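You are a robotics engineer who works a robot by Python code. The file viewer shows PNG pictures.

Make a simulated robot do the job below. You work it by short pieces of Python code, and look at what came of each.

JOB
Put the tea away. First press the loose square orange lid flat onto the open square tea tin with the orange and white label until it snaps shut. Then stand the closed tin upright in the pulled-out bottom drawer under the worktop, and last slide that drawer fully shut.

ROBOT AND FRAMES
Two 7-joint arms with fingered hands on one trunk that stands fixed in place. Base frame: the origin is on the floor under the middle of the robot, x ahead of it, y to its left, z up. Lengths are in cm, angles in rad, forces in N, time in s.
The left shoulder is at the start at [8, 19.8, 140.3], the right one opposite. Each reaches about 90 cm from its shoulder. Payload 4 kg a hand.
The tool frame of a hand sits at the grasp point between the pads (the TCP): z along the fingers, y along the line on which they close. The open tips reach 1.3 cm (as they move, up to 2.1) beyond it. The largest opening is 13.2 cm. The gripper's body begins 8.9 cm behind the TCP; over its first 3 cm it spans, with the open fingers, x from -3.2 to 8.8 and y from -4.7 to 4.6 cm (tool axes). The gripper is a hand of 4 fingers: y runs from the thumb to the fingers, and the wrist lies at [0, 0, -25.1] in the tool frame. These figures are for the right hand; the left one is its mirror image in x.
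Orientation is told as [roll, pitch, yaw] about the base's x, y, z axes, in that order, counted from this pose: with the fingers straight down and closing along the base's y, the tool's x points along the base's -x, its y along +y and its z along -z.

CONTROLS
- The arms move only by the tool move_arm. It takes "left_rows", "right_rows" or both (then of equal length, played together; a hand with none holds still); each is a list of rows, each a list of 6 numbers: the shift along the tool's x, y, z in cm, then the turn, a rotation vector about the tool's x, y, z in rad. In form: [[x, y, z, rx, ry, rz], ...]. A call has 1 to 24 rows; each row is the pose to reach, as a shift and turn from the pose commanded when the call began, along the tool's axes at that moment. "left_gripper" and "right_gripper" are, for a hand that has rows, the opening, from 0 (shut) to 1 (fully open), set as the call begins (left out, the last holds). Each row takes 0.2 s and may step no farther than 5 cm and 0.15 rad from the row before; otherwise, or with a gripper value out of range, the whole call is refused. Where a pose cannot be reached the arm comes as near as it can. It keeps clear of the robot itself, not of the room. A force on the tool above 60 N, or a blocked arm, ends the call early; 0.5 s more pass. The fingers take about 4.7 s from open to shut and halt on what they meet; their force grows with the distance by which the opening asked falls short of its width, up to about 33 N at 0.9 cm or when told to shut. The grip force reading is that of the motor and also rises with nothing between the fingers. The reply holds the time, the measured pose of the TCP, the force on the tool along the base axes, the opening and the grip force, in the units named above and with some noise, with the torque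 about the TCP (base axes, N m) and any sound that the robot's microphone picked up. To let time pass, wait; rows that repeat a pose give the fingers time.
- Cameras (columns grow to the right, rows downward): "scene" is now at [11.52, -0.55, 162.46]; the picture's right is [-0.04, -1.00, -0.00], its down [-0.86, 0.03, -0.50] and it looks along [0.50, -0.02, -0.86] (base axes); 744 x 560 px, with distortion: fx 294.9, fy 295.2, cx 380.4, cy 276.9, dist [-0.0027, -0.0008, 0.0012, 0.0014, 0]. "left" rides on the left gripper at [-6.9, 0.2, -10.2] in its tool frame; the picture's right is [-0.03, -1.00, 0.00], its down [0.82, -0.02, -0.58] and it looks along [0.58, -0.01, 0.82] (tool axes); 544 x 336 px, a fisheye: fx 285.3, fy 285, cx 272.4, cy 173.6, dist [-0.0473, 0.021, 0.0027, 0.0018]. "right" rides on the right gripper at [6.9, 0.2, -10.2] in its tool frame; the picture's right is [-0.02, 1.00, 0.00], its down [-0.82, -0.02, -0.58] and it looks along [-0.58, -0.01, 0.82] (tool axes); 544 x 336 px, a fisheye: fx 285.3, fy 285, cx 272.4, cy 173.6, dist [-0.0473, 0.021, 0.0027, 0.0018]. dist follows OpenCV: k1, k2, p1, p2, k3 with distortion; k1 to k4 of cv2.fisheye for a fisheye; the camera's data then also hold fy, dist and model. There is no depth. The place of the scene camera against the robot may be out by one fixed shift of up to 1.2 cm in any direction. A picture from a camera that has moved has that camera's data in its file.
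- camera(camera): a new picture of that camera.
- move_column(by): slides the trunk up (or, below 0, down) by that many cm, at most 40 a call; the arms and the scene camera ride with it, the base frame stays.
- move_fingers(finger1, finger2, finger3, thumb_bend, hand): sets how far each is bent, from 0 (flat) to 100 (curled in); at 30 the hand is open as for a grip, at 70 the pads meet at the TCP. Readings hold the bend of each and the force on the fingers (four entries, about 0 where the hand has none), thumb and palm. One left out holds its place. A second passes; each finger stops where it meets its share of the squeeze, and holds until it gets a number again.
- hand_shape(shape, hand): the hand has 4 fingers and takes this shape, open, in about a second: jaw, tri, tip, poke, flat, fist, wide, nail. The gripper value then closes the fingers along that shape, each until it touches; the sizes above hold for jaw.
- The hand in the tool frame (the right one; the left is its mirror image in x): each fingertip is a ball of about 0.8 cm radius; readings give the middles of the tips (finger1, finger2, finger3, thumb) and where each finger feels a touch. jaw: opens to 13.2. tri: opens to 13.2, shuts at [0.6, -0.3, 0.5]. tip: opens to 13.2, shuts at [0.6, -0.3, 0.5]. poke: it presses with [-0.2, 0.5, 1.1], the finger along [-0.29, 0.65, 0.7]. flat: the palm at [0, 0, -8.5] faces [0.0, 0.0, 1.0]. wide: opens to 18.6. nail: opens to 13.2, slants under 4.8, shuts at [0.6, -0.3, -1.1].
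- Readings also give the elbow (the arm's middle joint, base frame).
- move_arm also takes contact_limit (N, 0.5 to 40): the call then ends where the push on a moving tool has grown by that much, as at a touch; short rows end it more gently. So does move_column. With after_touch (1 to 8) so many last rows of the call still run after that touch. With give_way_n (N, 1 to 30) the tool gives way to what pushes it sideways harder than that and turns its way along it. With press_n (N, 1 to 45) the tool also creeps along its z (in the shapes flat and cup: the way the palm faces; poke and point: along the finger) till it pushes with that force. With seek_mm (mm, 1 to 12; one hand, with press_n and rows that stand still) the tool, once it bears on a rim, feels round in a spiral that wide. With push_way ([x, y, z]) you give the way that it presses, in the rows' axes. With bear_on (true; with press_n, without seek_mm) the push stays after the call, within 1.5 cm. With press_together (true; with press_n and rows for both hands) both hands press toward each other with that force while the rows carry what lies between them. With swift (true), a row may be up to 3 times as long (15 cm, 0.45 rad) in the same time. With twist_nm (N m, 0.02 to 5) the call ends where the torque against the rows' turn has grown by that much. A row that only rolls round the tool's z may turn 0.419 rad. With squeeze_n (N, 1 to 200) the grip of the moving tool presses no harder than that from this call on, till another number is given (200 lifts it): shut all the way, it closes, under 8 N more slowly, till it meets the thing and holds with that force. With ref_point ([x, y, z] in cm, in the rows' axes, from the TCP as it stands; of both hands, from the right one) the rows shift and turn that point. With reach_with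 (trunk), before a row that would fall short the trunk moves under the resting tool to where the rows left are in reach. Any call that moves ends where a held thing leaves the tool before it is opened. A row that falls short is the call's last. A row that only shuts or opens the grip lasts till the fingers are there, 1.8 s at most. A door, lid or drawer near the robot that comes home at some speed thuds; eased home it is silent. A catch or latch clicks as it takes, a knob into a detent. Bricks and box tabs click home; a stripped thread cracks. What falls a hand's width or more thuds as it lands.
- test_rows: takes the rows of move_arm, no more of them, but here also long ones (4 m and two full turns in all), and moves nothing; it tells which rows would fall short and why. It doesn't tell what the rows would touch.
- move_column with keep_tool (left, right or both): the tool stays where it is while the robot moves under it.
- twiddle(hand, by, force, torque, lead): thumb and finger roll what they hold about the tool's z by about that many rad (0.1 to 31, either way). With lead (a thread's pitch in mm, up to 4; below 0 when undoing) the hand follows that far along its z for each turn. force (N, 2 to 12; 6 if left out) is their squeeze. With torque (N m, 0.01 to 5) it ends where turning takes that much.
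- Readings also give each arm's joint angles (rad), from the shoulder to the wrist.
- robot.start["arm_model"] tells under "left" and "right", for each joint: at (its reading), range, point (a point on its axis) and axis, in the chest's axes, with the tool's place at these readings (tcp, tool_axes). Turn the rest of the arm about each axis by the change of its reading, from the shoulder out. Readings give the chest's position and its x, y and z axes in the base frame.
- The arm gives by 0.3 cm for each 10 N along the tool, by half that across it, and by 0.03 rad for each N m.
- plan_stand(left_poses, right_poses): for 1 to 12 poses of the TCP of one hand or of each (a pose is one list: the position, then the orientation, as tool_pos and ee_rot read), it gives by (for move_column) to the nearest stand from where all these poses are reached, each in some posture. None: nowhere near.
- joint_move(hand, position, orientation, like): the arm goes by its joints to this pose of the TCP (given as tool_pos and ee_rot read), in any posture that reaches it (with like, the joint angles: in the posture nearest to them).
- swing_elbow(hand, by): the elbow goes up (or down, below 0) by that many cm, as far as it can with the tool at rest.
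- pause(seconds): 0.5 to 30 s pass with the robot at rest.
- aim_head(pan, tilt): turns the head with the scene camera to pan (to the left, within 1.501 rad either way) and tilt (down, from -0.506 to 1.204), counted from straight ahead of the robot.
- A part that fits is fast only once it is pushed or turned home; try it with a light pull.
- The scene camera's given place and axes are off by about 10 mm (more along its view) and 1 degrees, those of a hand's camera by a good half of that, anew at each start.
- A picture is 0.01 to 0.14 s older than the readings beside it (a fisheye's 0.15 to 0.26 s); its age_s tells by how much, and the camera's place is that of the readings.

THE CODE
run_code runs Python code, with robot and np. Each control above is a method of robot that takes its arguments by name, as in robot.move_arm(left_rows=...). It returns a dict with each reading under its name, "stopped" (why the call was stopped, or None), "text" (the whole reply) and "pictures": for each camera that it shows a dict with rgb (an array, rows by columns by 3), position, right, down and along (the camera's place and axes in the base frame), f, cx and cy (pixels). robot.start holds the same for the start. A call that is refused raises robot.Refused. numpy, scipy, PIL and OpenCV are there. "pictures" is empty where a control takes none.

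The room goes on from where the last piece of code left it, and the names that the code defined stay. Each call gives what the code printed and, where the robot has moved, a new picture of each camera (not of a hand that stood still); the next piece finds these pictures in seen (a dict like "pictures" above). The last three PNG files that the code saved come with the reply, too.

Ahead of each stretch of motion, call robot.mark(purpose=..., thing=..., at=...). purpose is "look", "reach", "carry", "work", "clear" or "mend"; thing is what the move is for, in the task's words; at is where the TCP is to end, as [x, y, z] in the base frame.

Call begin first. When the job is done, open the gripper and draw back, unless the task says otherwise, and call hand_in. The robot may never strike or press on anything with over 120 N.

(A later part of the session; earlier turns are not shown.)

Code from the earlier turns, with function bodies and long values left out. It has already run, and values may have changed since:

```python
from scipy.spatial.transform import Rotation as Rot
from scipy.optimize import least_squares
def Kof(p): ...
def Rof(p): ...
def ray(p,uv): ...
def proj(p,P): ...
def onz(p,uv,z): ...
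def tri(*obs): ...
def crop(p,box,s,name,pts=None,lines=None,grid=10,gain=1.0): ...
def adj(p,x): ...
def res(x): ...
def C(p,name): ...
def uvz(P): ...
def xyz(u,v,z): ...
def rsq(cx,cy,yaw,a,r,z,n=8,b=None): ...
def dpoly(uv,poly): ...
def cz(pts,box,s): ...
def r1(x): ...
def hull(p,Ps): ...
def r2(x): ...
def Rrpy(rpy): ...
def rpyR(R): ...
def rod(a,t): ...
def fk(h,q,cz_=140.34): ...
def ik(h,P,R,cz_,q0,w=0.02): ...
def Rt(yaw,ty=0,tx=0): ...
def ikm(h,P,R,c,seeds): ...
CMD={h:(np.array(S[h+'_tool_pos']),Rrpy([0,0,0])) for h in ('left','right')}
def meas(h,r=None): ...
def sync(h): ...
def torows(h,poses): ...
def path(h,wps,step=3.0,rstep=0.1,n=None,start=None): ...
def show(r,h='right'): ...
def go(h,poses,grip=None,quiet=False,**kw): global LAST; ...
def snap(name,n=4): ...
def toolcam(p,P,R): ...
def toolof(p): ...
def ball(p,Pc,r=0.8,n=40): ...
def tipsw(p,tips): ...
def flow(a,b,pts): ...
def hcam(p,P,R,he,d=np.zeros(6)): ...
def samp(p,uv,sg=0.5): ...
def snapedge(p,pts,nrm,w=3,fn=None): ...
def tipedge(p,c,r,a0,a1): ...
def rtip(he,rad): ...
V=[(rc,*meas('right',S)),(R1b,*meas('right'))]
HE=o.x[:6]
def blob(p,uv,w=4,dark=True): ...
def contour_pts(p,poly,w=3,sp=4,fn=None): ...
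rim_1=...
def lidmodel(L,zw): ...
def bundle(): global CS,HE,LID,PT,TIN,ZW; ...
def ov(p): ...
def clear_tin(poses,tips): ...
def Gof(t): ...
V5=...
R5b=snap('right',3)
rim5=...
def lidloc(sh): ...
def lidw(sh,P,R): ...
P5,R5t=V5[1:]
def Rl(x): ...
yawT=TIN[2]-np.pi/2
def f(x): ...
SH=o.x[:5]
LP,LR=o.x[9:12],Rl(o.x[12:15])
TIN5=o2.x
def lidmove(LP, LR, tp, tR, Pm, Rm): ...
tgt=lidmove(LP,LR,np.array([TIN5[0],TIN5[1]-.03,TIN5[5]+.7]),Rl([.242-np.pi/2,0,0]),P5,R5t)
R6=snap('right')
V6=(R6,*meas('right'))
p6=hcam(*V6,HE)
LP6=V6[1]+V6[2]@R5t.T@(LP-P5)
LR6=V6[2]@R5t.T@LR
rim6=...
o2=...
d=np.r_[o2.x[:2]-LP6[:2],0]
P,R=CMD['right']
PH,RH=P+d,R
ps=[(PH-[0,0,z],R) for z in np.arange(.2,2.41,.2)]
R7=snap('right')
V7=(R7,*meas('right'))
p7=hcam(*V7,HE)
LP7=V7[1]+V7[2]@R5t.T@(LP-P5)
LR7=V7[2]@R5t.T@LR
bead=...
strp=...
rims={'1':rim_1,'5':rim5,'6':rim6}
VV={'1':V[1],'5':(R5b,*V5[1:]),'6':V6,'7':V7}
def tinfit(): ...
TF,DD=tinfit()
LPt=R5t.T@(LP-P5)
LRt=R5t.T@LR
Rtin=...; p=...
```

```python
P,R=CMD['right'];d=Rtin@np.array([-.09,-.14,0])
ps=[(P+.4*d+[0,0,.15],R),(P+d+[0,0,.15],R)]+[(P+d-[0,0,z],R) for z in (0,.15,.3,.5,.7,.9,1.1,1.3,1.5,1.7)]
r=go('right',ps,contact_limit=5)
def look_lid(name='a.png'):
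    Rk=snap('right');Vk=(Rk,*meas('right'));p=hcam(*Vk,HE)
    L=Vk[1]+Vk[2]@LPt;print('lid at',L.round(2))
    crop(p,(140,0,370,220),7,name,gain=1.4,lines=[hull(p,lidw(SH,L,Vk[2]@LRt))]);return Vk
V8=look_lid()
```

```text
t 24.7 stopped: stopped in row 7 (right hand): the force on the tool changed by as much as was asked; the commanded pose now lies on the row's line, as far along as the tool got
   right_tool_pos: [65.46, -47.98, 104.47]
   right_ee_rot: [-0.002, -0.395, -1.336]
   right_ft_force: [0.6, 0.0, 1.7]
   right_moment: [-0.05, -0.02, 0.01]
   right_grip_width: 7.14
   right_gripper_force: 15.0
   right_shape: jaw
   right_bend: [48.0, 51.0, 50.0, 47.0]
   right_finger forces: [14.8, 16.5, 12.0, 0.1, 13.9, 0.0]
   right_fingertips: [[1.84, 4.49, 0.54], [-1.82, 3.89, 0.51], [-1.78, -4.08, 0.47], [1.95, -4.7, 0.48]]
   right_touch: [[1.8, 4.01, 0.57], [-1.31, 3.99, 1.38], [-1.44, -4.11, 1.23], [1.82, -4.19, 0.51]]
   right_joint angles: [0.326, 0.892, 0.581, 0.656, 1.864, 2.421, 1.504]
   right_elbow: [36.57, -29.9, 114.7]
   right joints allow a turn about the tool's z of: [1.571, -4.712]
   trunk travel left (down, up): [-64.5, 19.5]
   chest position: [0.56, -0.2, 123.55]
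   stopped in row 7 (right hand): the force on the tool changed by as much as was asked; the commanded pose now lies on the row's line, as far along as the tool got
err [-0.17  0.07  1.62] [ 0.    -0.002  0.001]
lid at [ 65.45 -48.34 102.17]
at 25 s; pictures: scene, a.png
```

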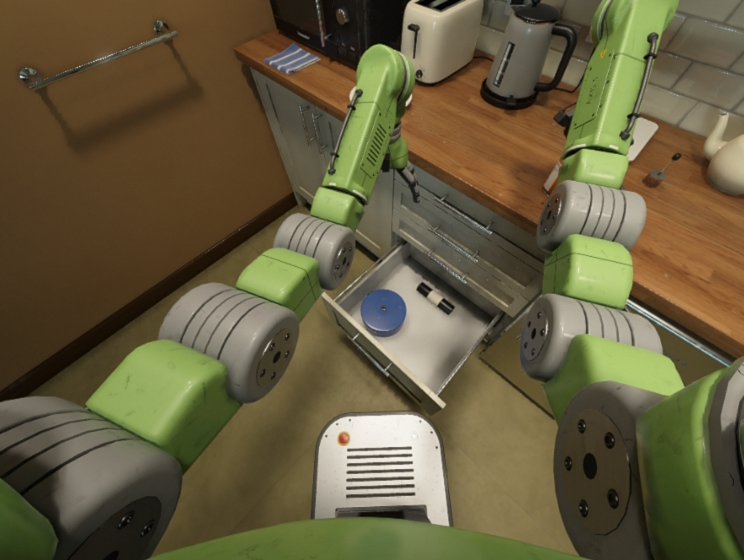

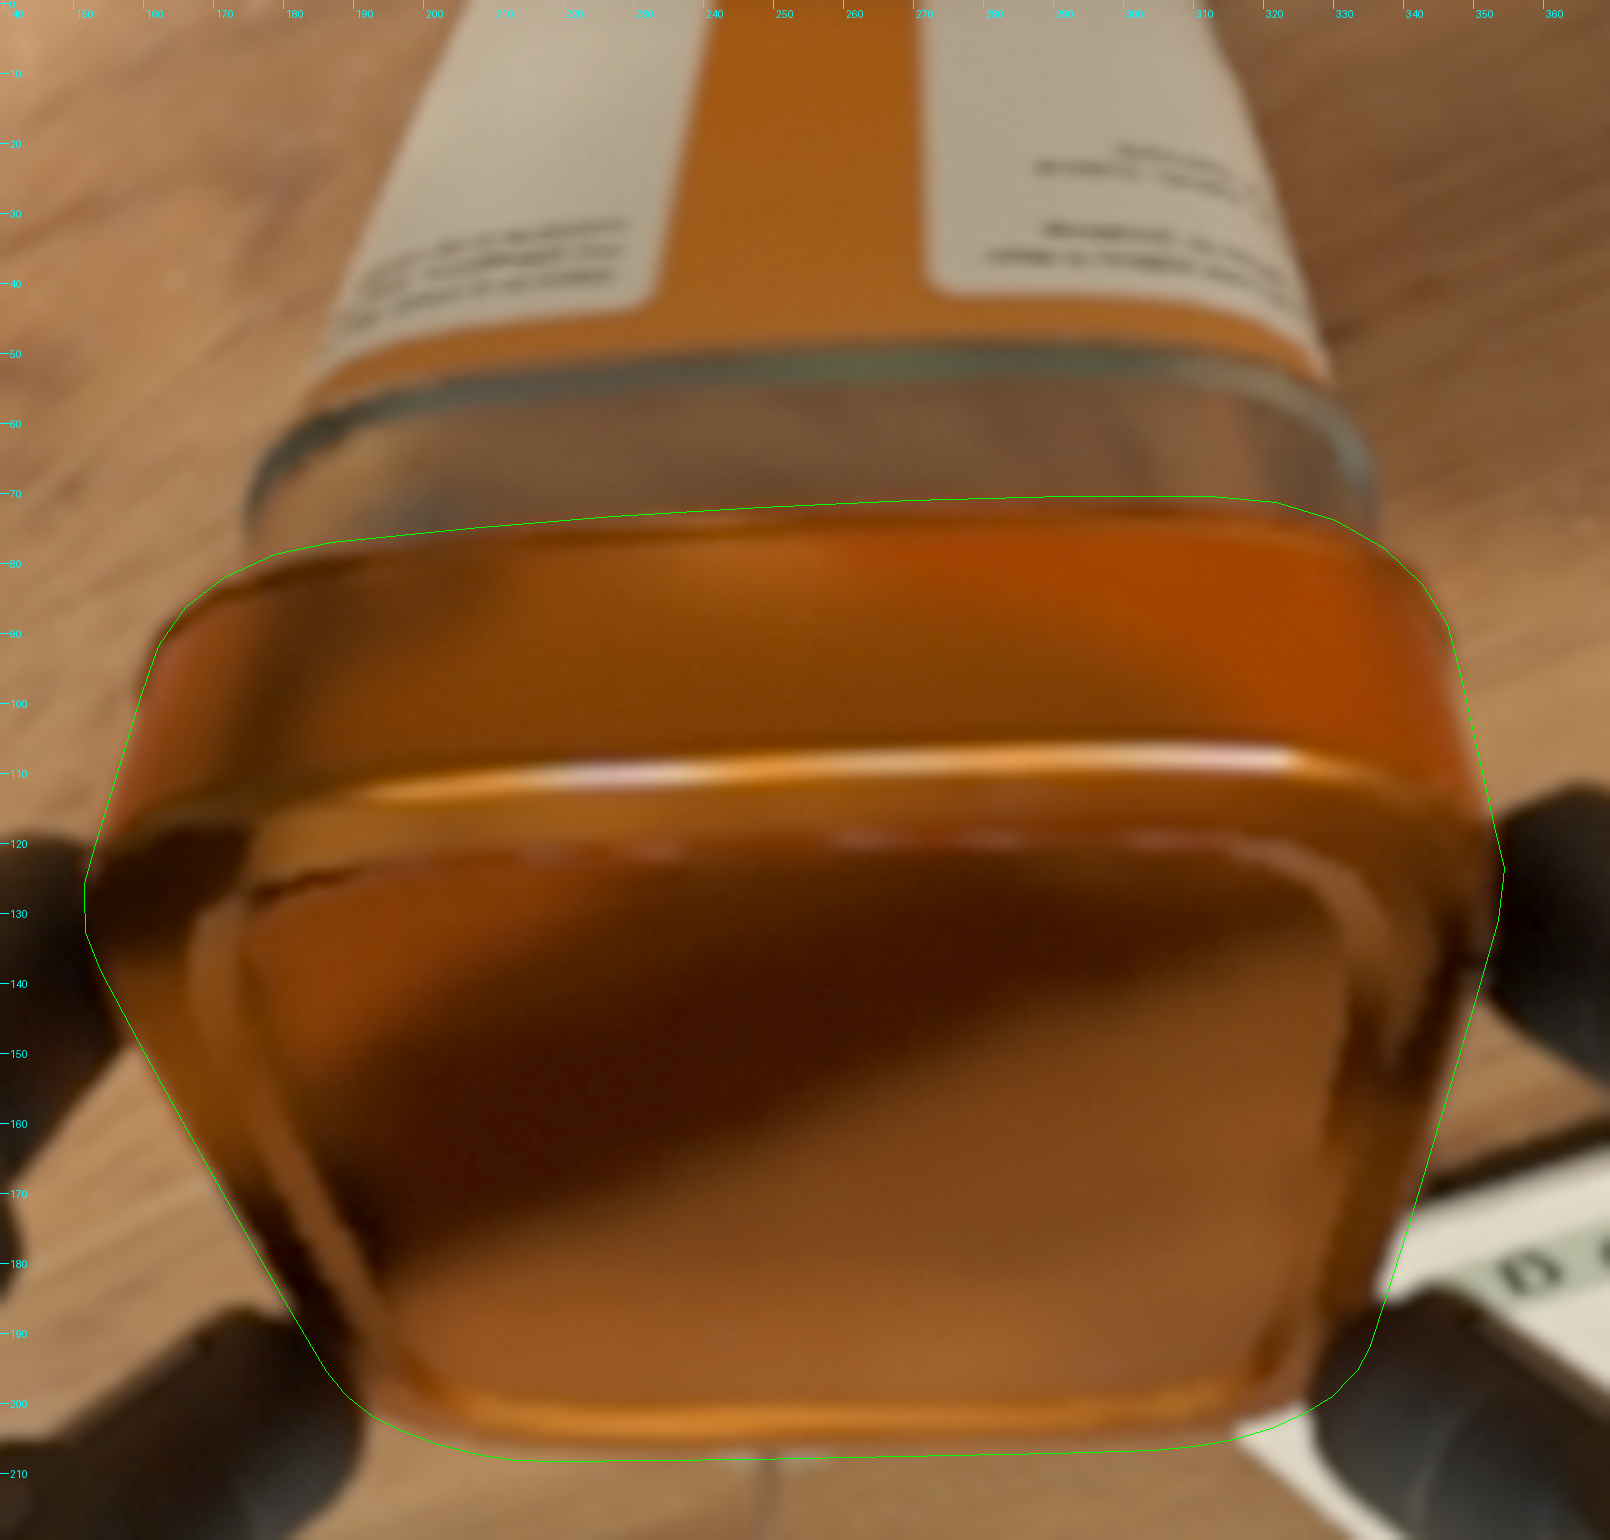

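```python
VV['8']=V8
bead['8']=cz([(252,505),(280,455),(345,415),(440,390),(600,374),(780,363),(950,359),(1100,361),(1230,374),(1310,410),(1360,462)],(140,0),7)
fl=flow(R7,V8[0],strp['7']);print(fl);strp['8']=(np.array(strp['7'])+fl).tolist()
TF,DD=tinfit();Rtin=Rl([TF[2]-np.pi/2,0,0])
sil8=cz([(141,692),(158,634),(230,585),(320,557),(450,534),(600,520),(800,508),(1000,502),(1150,501),(1280,515),(1360,540),(1415,575),(1450,632),(1468,740),(1492,850),(1490,960),(1462,1080),(1430,1170),(1398,1250),(1200,1434),(1100,1443),(900,1447),(750,1450),(550,1450),(440,1439),(272,1285),(215,1185),(160,1085),(110,975),(88,890),(110,805)],(140,0),7)
p=hcam(*V8,HE,DD['8'])
o=least_squares(lambda x:dpoly(sil8,hull(p,lidw(SH,x[:3],Rl(x[3:])))),np.r_[p['P']+p['R']@LPt,yawT,0,0])
print('lid vs rim',(Rtin.T@(o.x[:3]-[TF[0],TF[1],TF[5]])).round(2),Rot.from_matrix(Rtin.T@Rl(o.x[3:])).as_euler('ZYX').round(3))
```

```text
[[3.6101532 1.6270027]
 [3.179016  1.9976196]]
[ 65.591 -48.395   0.237   7.192   1.39  102.265   7.5     1.501   1.784
  63.844 -45.117  99.395  65.539 -44.565  99.642] 0.5724030153251185
[[-0.023  0.066 -0.054  0.001  0.001 -0.   ]
 [-0.002 -0.154 -0.058 -0.001 -0.001 -0.001]
 [-0.036 -0.011  0.118  0.    -0.001  0.   ]
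 [-0.023  0.058 -0.018  0.     0.     0.   ]
 [ 0.139 -0.011  0.043  0.     0.001  0.001]]
lid vs rim [-0.05  0.01 -0.07] [ 0.008  0.011 -0.001]
at 25 s; pictures: none, as the robot has not moved
```

```python
P,R=CMD['right']
robot.mark(purpose='work',thing='square orange lid',at=[float(v) for v in P-[0,0,1.5]])
ps=[(P-[0,0,z],R) for z in np.arange(.15,2.26,.15)]
r=go('right',ps,contact_limit=22)
V9=look_lid()
```

```text
t 28.2 stopped: stopped in row 15 (right hand): the force on the tool changed by as much as was asked; the commanded pose now lies on the row's line, as far along as the tool got
   right_tool_pos: [65.64, -48.12, 104.16]
   right_ee_rot: [0.005, -0.435, -1.341]
   right_ft_force: [0.2, 0.6, 5.6]
   right_moment: [-0.2, 0.0, 0.01]
   right_grip_width: 7.16
   right_gripper_force: 14.7
   right_shape: jaw
   right_bend: [48.0, 51.0, 50.0, 47.0]
   right_finger forces: [13.5, 19.5, 16.8, 0.1, 13.5, 0.0]
   right_fingertips: [[1.84, 4.49, 0.54], [-1.82, 3.89, 0.51], [-1.84, -4.13, 0.36], [1.95, -4.7, 0.48]]
   right_touch: [[1.88, 3.96, 0.47], [-1.49, 3.95, 1.32], [-1.47, -4.0, 1.19], [1.78, -4.17, 0.5]]
   right_joint angles: [0.318, 0.86, 0.576, 0.703, 1.859, 2.388, 1.531]
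   right_elbow: [36.18, -29.16, 113.84]
   right joints allow a turn about the tool's z of: [1.571, -4.712]
   trunk travel left (down, up): [-64.5, 19.5]
   chest position: [0.3, -0.08, 123.63]
   stopped in row 15 (right hand): the force on the tool changed by as much as was asked; the commanded pose now lies on the row's line, as far along as the tool got
err [ 0.18 -0.14  1.94] [-0.037 -0.015 -0.002]
lid at [ 65.67 -48.56 101.88]
at 28 s; pictures: scene, a.png
```

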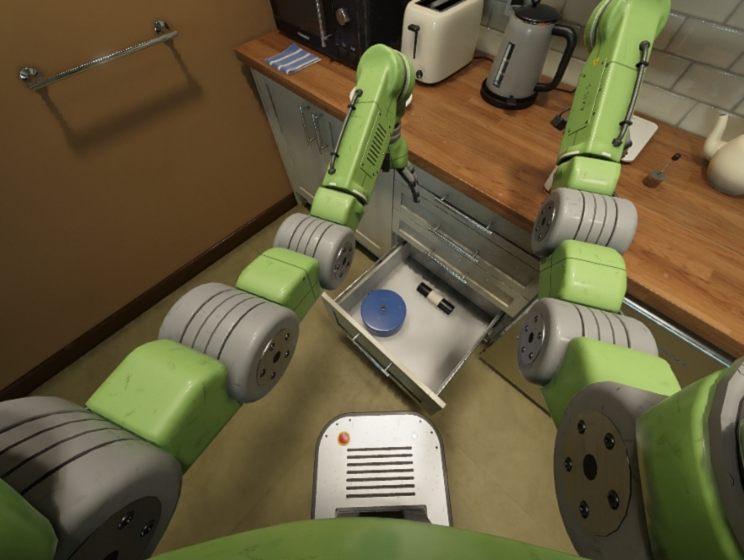

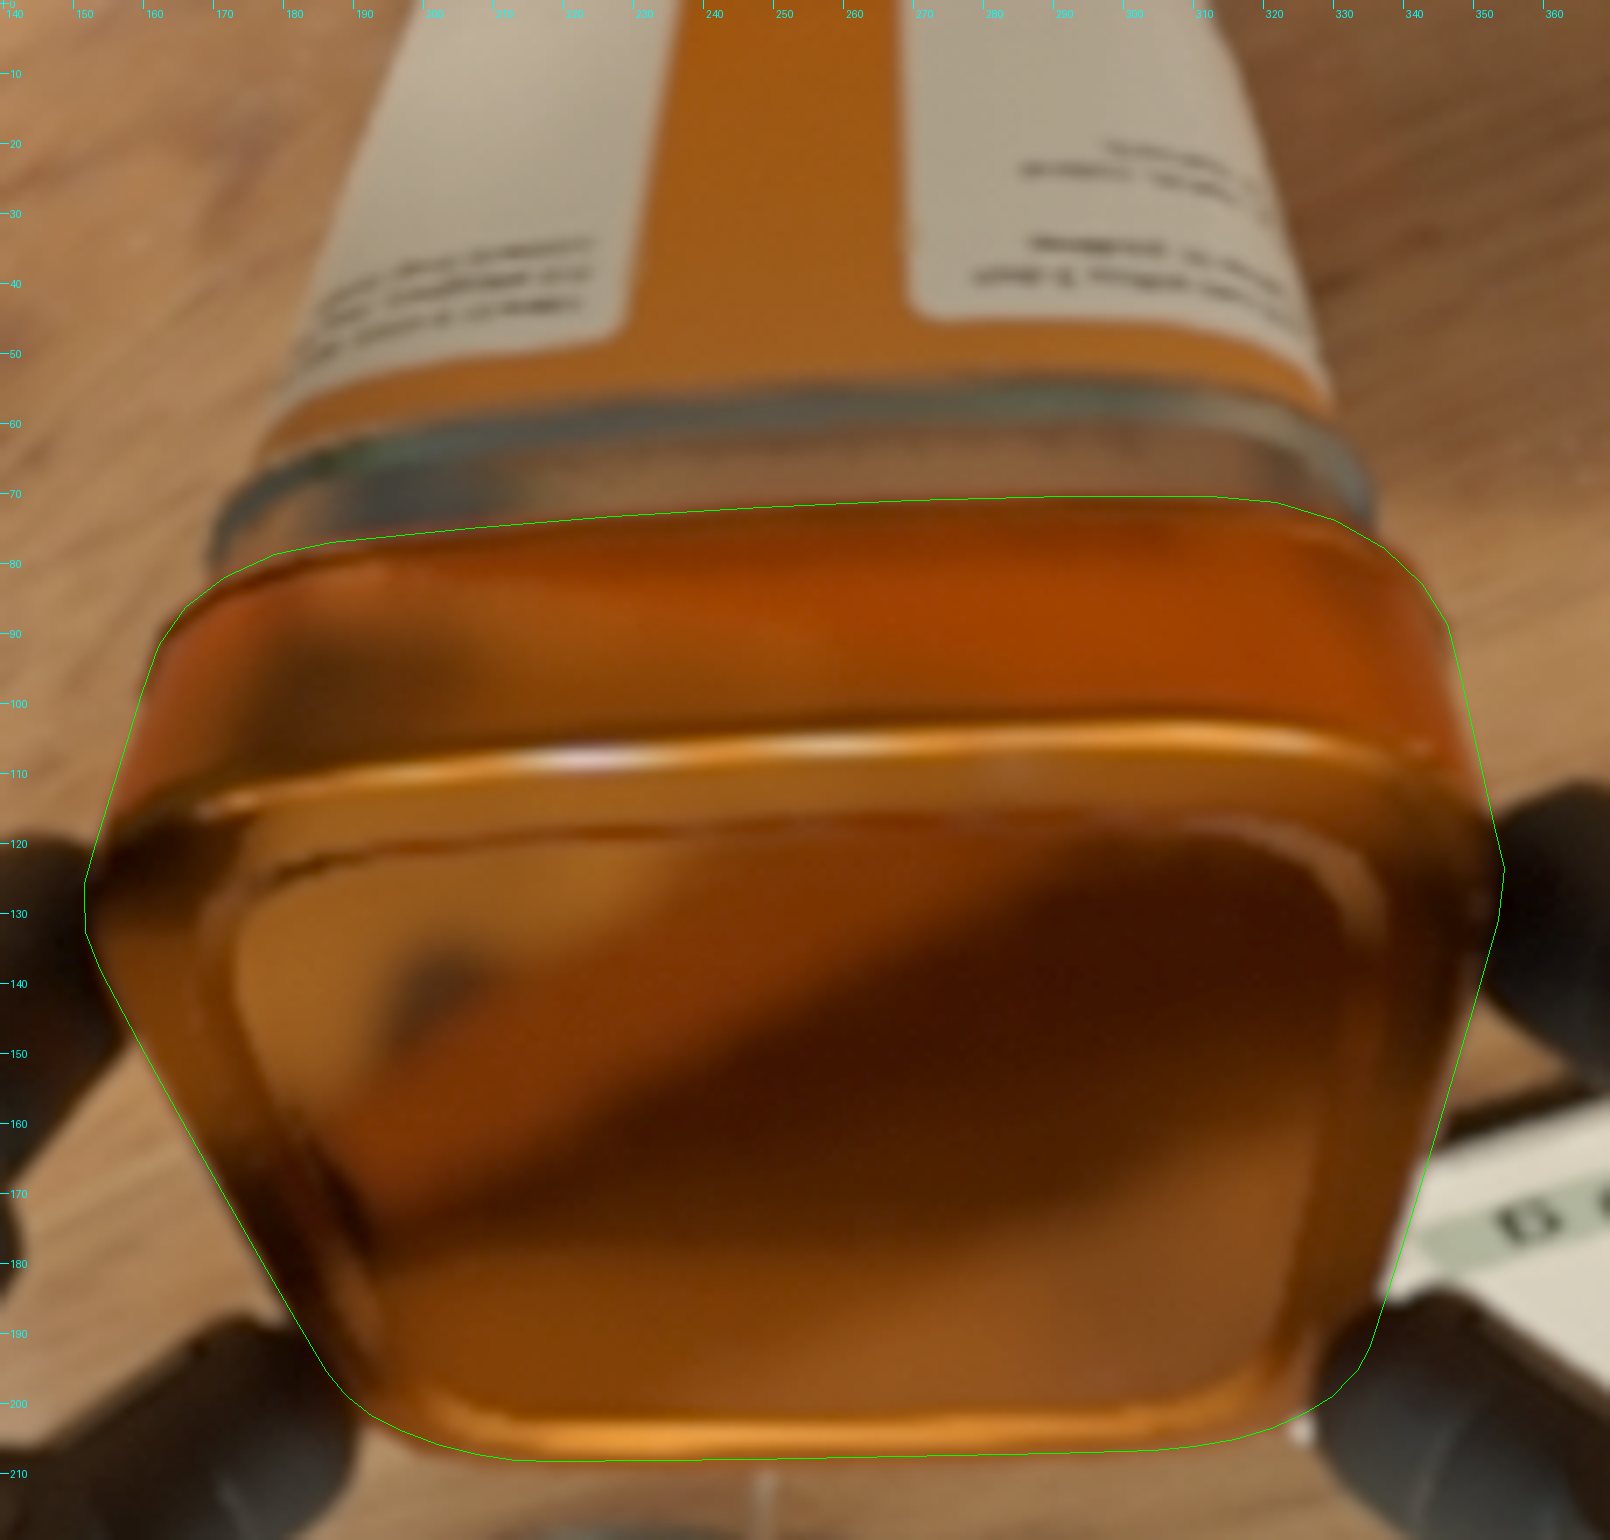

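```python
VV['9']=V9
bead['9']=cz([(215,555),(245,505),(320,465),(420,441),(580,422),(760,409),(950,400),(1100,399),(1230,411),(1310,445),(1355,495)],(140,0),7)
fl=flow(V8[0],V9[0],strp['8']);print(fl);strp['9']=(np.array(strp['8'])+fl).tolist()
TF,DD=tinfit();Rtin=Rl([TF[2]-np.pi/2,0,0])
sil9=cz([(143,680),(162,622),(230,578),(320,551),(450,529),(600,515),(800,503),(1000,497),(1150,496),(1280,509),(1360,532),(1412,568),(1448,622),(1468,730),(1492,835),(1490,960),(1462,1080),(1430,1175),(1400,1255),(1200,1452),(1100,1460),(900,1465),(750,1468),(550,1469),(440,1459),(268,1285),(213,1185),(160,1085),(110,975),(88,890),(112,790)],(140,0),7)
def lidrel(k,sil):
    p=hcam(*VV[k],HE,DD[k])
    o=least_squares(lambda x:dpoly(sil,hull(p,lidw(SH,x[:3],Rl(x[3:])))),np.r_[p['P']+p['R']@LPt,yawT,0,0])
    print('lid vs rim',(Rtin.T@(o.x[:3]-[TF[0],TF[1],TF[5]])).round(2),Rot.from_matrix(Rtin.T@Rl(o.x[3:])).as_euler('ZYX').round(3))
    return p,o.x[:3],Rl(o.x[3:])
p,LP9,LR9=lidrel('9',sil9)
print(((np.array([[3.88,0,0],[-3.88,0,0]])@LR9.T+LP9-[TF[0],TF[1],TF[5]])@Rtin).round(2))
```

```text
[[-4.758728   4.837513 ]
 [-2.3754578  3.885624 ]]
[ 65.59  -48.416   0.239   7.19    1.39  102.288   7.507   1.517   1.775
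  63.839 -45.127  99.458  65.535 -44.592  99.653] 0.5838521461659767
[[-0.02   0.04  -0.039  0.001  0.001 -0.   ]
 [-0.004 -0.179 -0.044 -0.001 -0.001 -0.001]
 [-0.038 -0.034  0.14  -0.    -0.     0.001]
 [-0.026  0.031  0.001  0.     0.001  0.001]
 [ 0.137 -0.037  0.064  0.     0.001  0.001]
 [ 0.003  0.174 -0.075  0.    -0.001 -0.002]]
lid vs rim [-0.01  0.09 -0.45] [ 0.002 -0.061  0.006]
[[ 3.87  0.09 -0.21]
 [-3.88  0.08 -0.68]]
at 28 s; pictures: none, as the robot has not moved
```

```python
P,R=CMD['right'];d=Rtin@np.array([.22,-.03,0])
robot.mark(purpose='mend',thing='square orange lid',at=[float(v) for v in P+d-[0,0,1.1]])
ps=[(P+.2*d+[0,0,.15],R),(P+.6*d+[0,0,.25],R),(P+d+[0,0,.28],R)]
r=go('right',ps)
V10=look_lid()
```

```text
t 29.2 stopped: None
   right_tool_pos: [65.7, -48.3, 104.31]
   right_ee_rot: [0.008, -0.426, -1.342]
   right_ft_force: [-0.4, 0.9, 2.7]
   right_moment: [-0.12, 0.01, -0.02]
   right_grip_width: 7.16
   right_gripper_force: 15.2
   right_shape: jaw
   right_bend: [48.0, 51.0, 50.0, 47.0]
   right_finger forces: [13.4, 18.8, 16.3, 0.0, 13.7, 0.0]
   right_fingertips: [[1.84, 4.49, 0.54], [-1.82, 3.89, 0.51], [-1.81, -4.07, 0.48], [1.95, -4.7, 0.48]]
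   right_touch: [[1.85, 3.99, 0.5], [-1.49, 3.92, 1.32], [-1.51, -4.07, 1.16], [1.82, -4.21, 0.54]]
   right_joint angles: [0.323, 0.874, 0.567, 0.693, 1.868, 2.388, 1.529]
   right_elbow: [36.5, -29.47, 114.28]
   right joints allow a turn about the tool's z of: [1.571, -4.712]
   trunk travel left (down, up): [-64.5, 19.5]
   chest position: [0.34, -0.09, 123.64]
err [ 0.04  0.04 -0.13] [ 0.009 -0.001  0.   ]
lid at [ 65.73 -48.72 102.03]
at 29 s; pictures: scene, a.png
```

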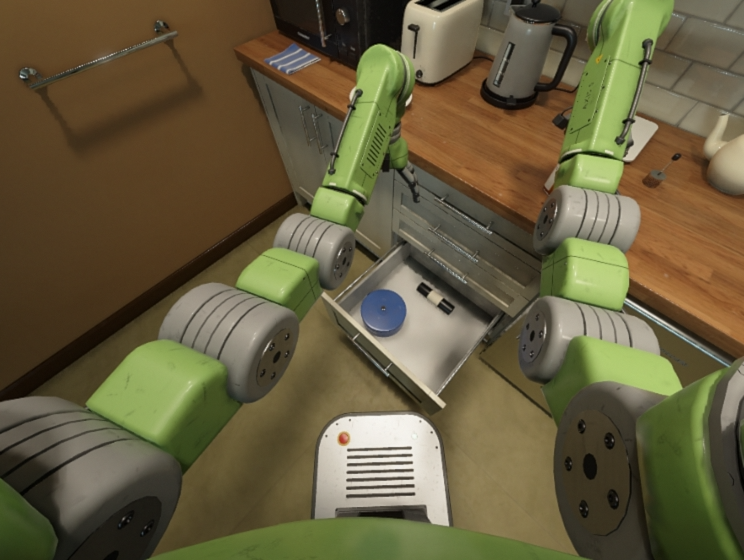

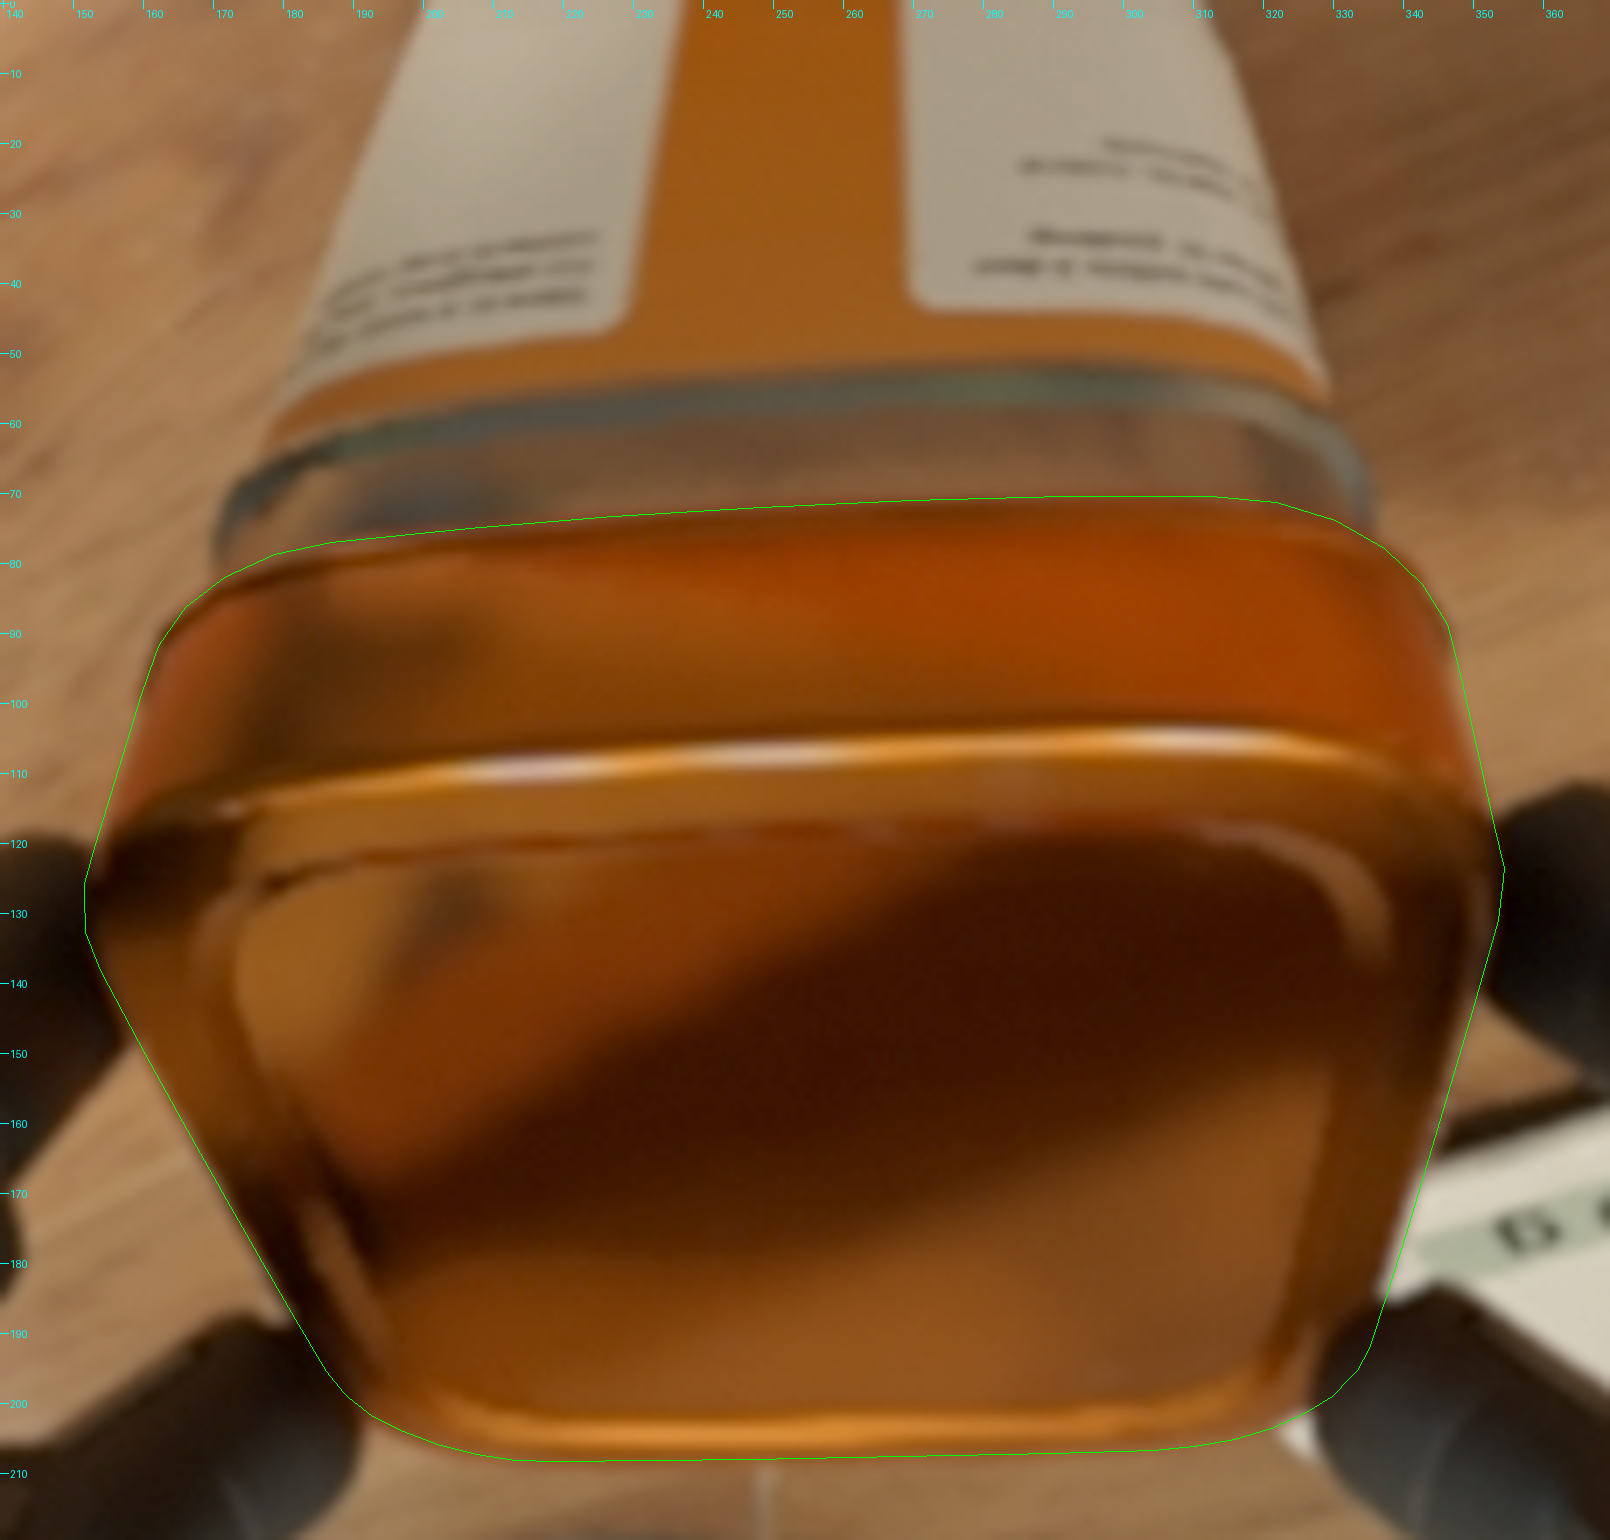

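```python
P,R=CMD['right']
r=go('right',[(P+[0,0,.2],R),(P+[0,0,.35],R)])
V11=look_lid()
bg=[(62,52),(247,240),(232,298),(372,180),(505,280),(40,130),(440,140)]
for a,b in ((V8,V9),(V9,V10),(V10,V11)): print(flow(a[0],b[0],bg).round(1).tolist())
```

```text
t 30.0 stopped: None
   right_tool_pos: [65.61, -48.32, 104.54]
   right_ee_rot: [0.009, -0.422, -1.342]
   right_ft_force: [0.5, -0.5, -0.3]
   right_moment: [-0.02, 0.0, 0.03]
   right_grip_width: 7.15
   right_gripper_force: 14.9
   right_shape: jaw
   right_bend: [48.0, 51.0, 50.0, 47.0]
   right_finger forces: [13.6, 15.7, 13.0, 0.1, 13.7, 0.0]
   right_fingertips: [[1.84, 4.49, 0.54], [-1.82, 3.89, 0.51], [-1.82, -4.02, 0.47], [1.95, -4.7, 0.48]]
   right_touch: [[1.82, 3.93, 0.5], [-1.41, 3.95, 1.29], [-1.5, -4.1, 1.27], [1.88, -4.21, 0.48]]
   right_joint angles: [0.325, 0.876, 0.574, 0.689, 1.864, 2.398, 1.52]
   right_elbow: [36.78, -29.42, 114.18]
   right joints allow a turn about the tool's z of: [1.571, -4.712]
   trunk travel left (down, up): [-64.5, 19.5]
   chest position: [0.44, -0.11, 123.56]
err [-0.05  0.02 -0.25] [ 0.013 -0.001  0.001]
lid at [ 65.64 -48.73 102.25]
[[-7.199999809265137, -2.700000047683716], [-0.5, -6.5], [0.0, -7.199999809265137], [-0.30000001192092896, -7.300000190734863], [-0.10000000149011612, -6.5], [-4.800000190734863, -2.5], [-0.6000000238418579, -0.5]]
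[[0.8999999761581421, 0.6000000238418579], [-0.20000000298023224, 1.600000023841858], [0.20000000298023224, 1.7000000476837158], [-0.10000000149011612, 1.5], [0.10000000149011612, 1.100000023841858], [-0.30000001192092896, 0.4000000059604645], [0.4000000059604645, 0.30000001192092896]]
[[-0.10000000149011612, -1.5], [-0.699999988079071, -0.5], [-0.699999988079071, 0.20000000298023224], [-0.5, -0.8999999761581421], [0.20000000298023224, -0.5], [-0.20000000298023224, -0.8999999761581421], [0.0, -0.4000000059604645]]
at 30 s; pictures: scene, a.png
```

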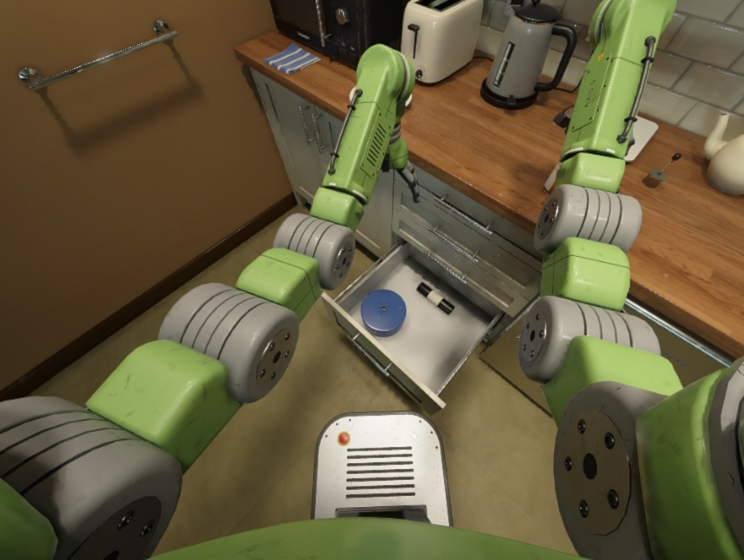

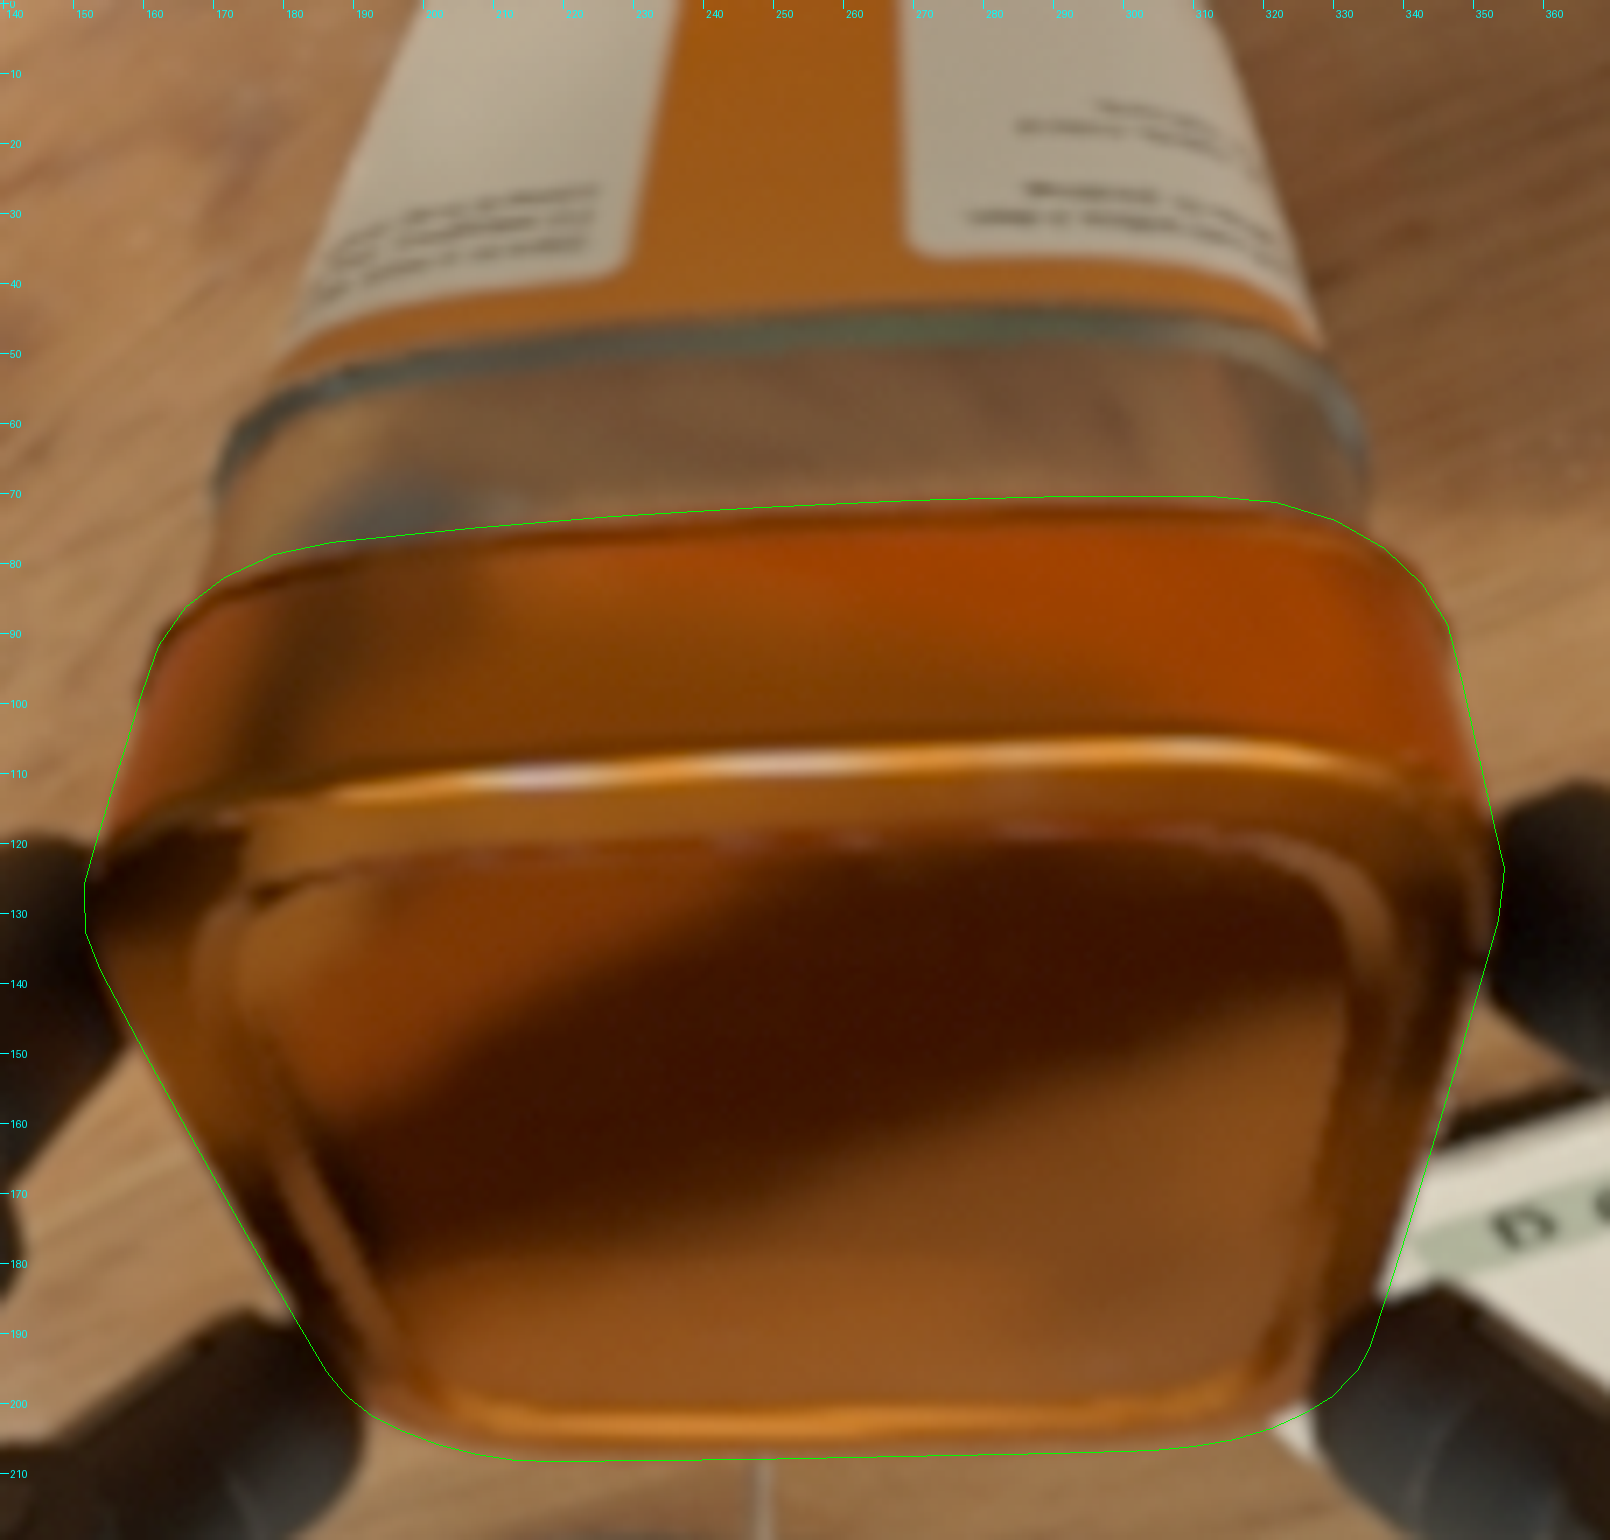

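```python
VV.pop('9');VV['11']=V11
bead['11']=cz([(218,485),(245,437),(320,397),(420,372),(580,350),(760,335),(950,326),(1100,324),(1230,338),(1305,372),(1352,425)],(140,0),7)
fl=flow(V8[0],V11[0],strp['8']);print(fl);strp['11']=(np.array(strp['8'])+fl).tolist()
TF,DD=tinfit();Rtin=Rl([TF[2]-np.pi/2,0,0])
sil11=cz([(142,690),(160,632),(230,586),(320,558),(450,534),(600,520),(800,507),(1000,499),(1150,497),(1280,510),(1360,534),(1417,570),(1452,628),(1470,740),(1494,850),(1492,960),(1464,1080),(1433,1170),(1401,1250),(1200,1436),(1100,1444),(900,1449),(750,1452),(550,1453),(440,1442),(272,1285),(215,1185),(160,1085),(110,975),(88,890),(110,805)],(140,0),7)
p,LP11,LR11=lidrel('11',sil11)
print(((np.array([[3.88,0,0],[-3.88,0,0]])@LR11.T+LP11-[TF[0],TF[1],TF[5]])@Rtin).round(2))
```

```text
[[-4.074814  -4.802784 ]
 [-2.7402344 -5.563549 ]]
[ 65.574 -48.407   0.239   7.189   1.391 102.291   7.508   1.514   1.77
  63.828 -45.132  99.43   65.516 -44.578  99.67 ] 0.5767442700254349
[[-0.033  0.046 -0.039  0.001  0.001 -0.   ]
 [-0.019 -0.172 -0.043 -0.001 -0.001 -0.001]
 [-0.052 -0.028  0.139  0.    -0.     0.001]
 [-0.04   0.036 -0.     0.     0.001  0.001]
 [ 0.121 -0.03   0.065  0.     0.001  0.001]
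 [ 0.068  0.087 -0.074  0.    -0.001 -0.001]]
lid vs rim [ 0.25  0.09 -0.11] [ 0.008 -0.02   0.007]
[[ 4.12  0.12 -0.04]
 [-3.63  0.06 -0.19]]
at 30 s; pictures: none, as the robot has not moved
```

```python
P,R=CMD['right'];d=Rtin@np.array([-.09,-.1,0])
D=Rot.from_rotvec(Rtin@np.array([-.005,.018,0])).as_matrix();c=P+R@LPt
Pn=c+d+D@(P-c);Rn=D@R
robot.mark(purpose='work',thing='square orange lid',at=[float(v) for v in Pn-[0,0,1.6]])
ps=[(Pn,Rn)]+[(Pn-[0,0,z],Rn) for z in np.arange(.15,2.3,.15)]
r=go('right',ps,contact_limit=8)
V12=look_lid()
```

```text
t 33.7 stopped: stopped in row 16 (right hand): the force on the tool changed by as much as was asked; the commanded pose now lies on the row's line, as far along as the tool got
   right_tool_pos: [65.66, -48.34, 103.07]
   right_ee_rot: [0.004, -0.404, -1.341]
   right_ft_force: [0.2, -0.4, 1.3]
   right_moment: [0.0, -0.01, -0.03]
   right_grip_width: 7.15
   right_gripper_force: 15.1
   right_shape: jaw
   right_bend: [48.0, 51.0, 50.0, 47.0]
   right_finger forces: [14.2, 15.6, 13.1, 0.0, 14.0, 0.1]
   right_fingertips: [[1.84, 4.49, 0.54], [-1.85, 3.82, 0.56], [-1.82, -4.02, 0.47], [1.77, -4.72, 0.53]]
   right_touch: [[1.78, 4.02, 0.53], [-1.4, 4.02, 1.36], [-1.47, -4.12, 1.29], [1.78, -4.17, 0.49]]
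   right_joint angles: [0.33, 0.871, 0.546, 0.7, 1.888, 2.382, 1.538]
   right_elbow: [36.27, -29.58, 113.65]
   right joints allow a turn about the tool's z of: [1.571, -4.712]
   trunk travel left (down, up): [-64.5, 19.5]
   chest position: [0.44, -0.11, 123.55]
   stopped in row 16 (right hand): the force on the tool changed by as much as was asked; the commanded pose now lies on the row's line, as far along as the tool got
err [ 0.09 -0.03  0.52] [ 0.014 -0.001 -0.   ]
lid at [ 65.67 -48.71 100.78]
at 34 s; pictures: scene, right, a.png
```

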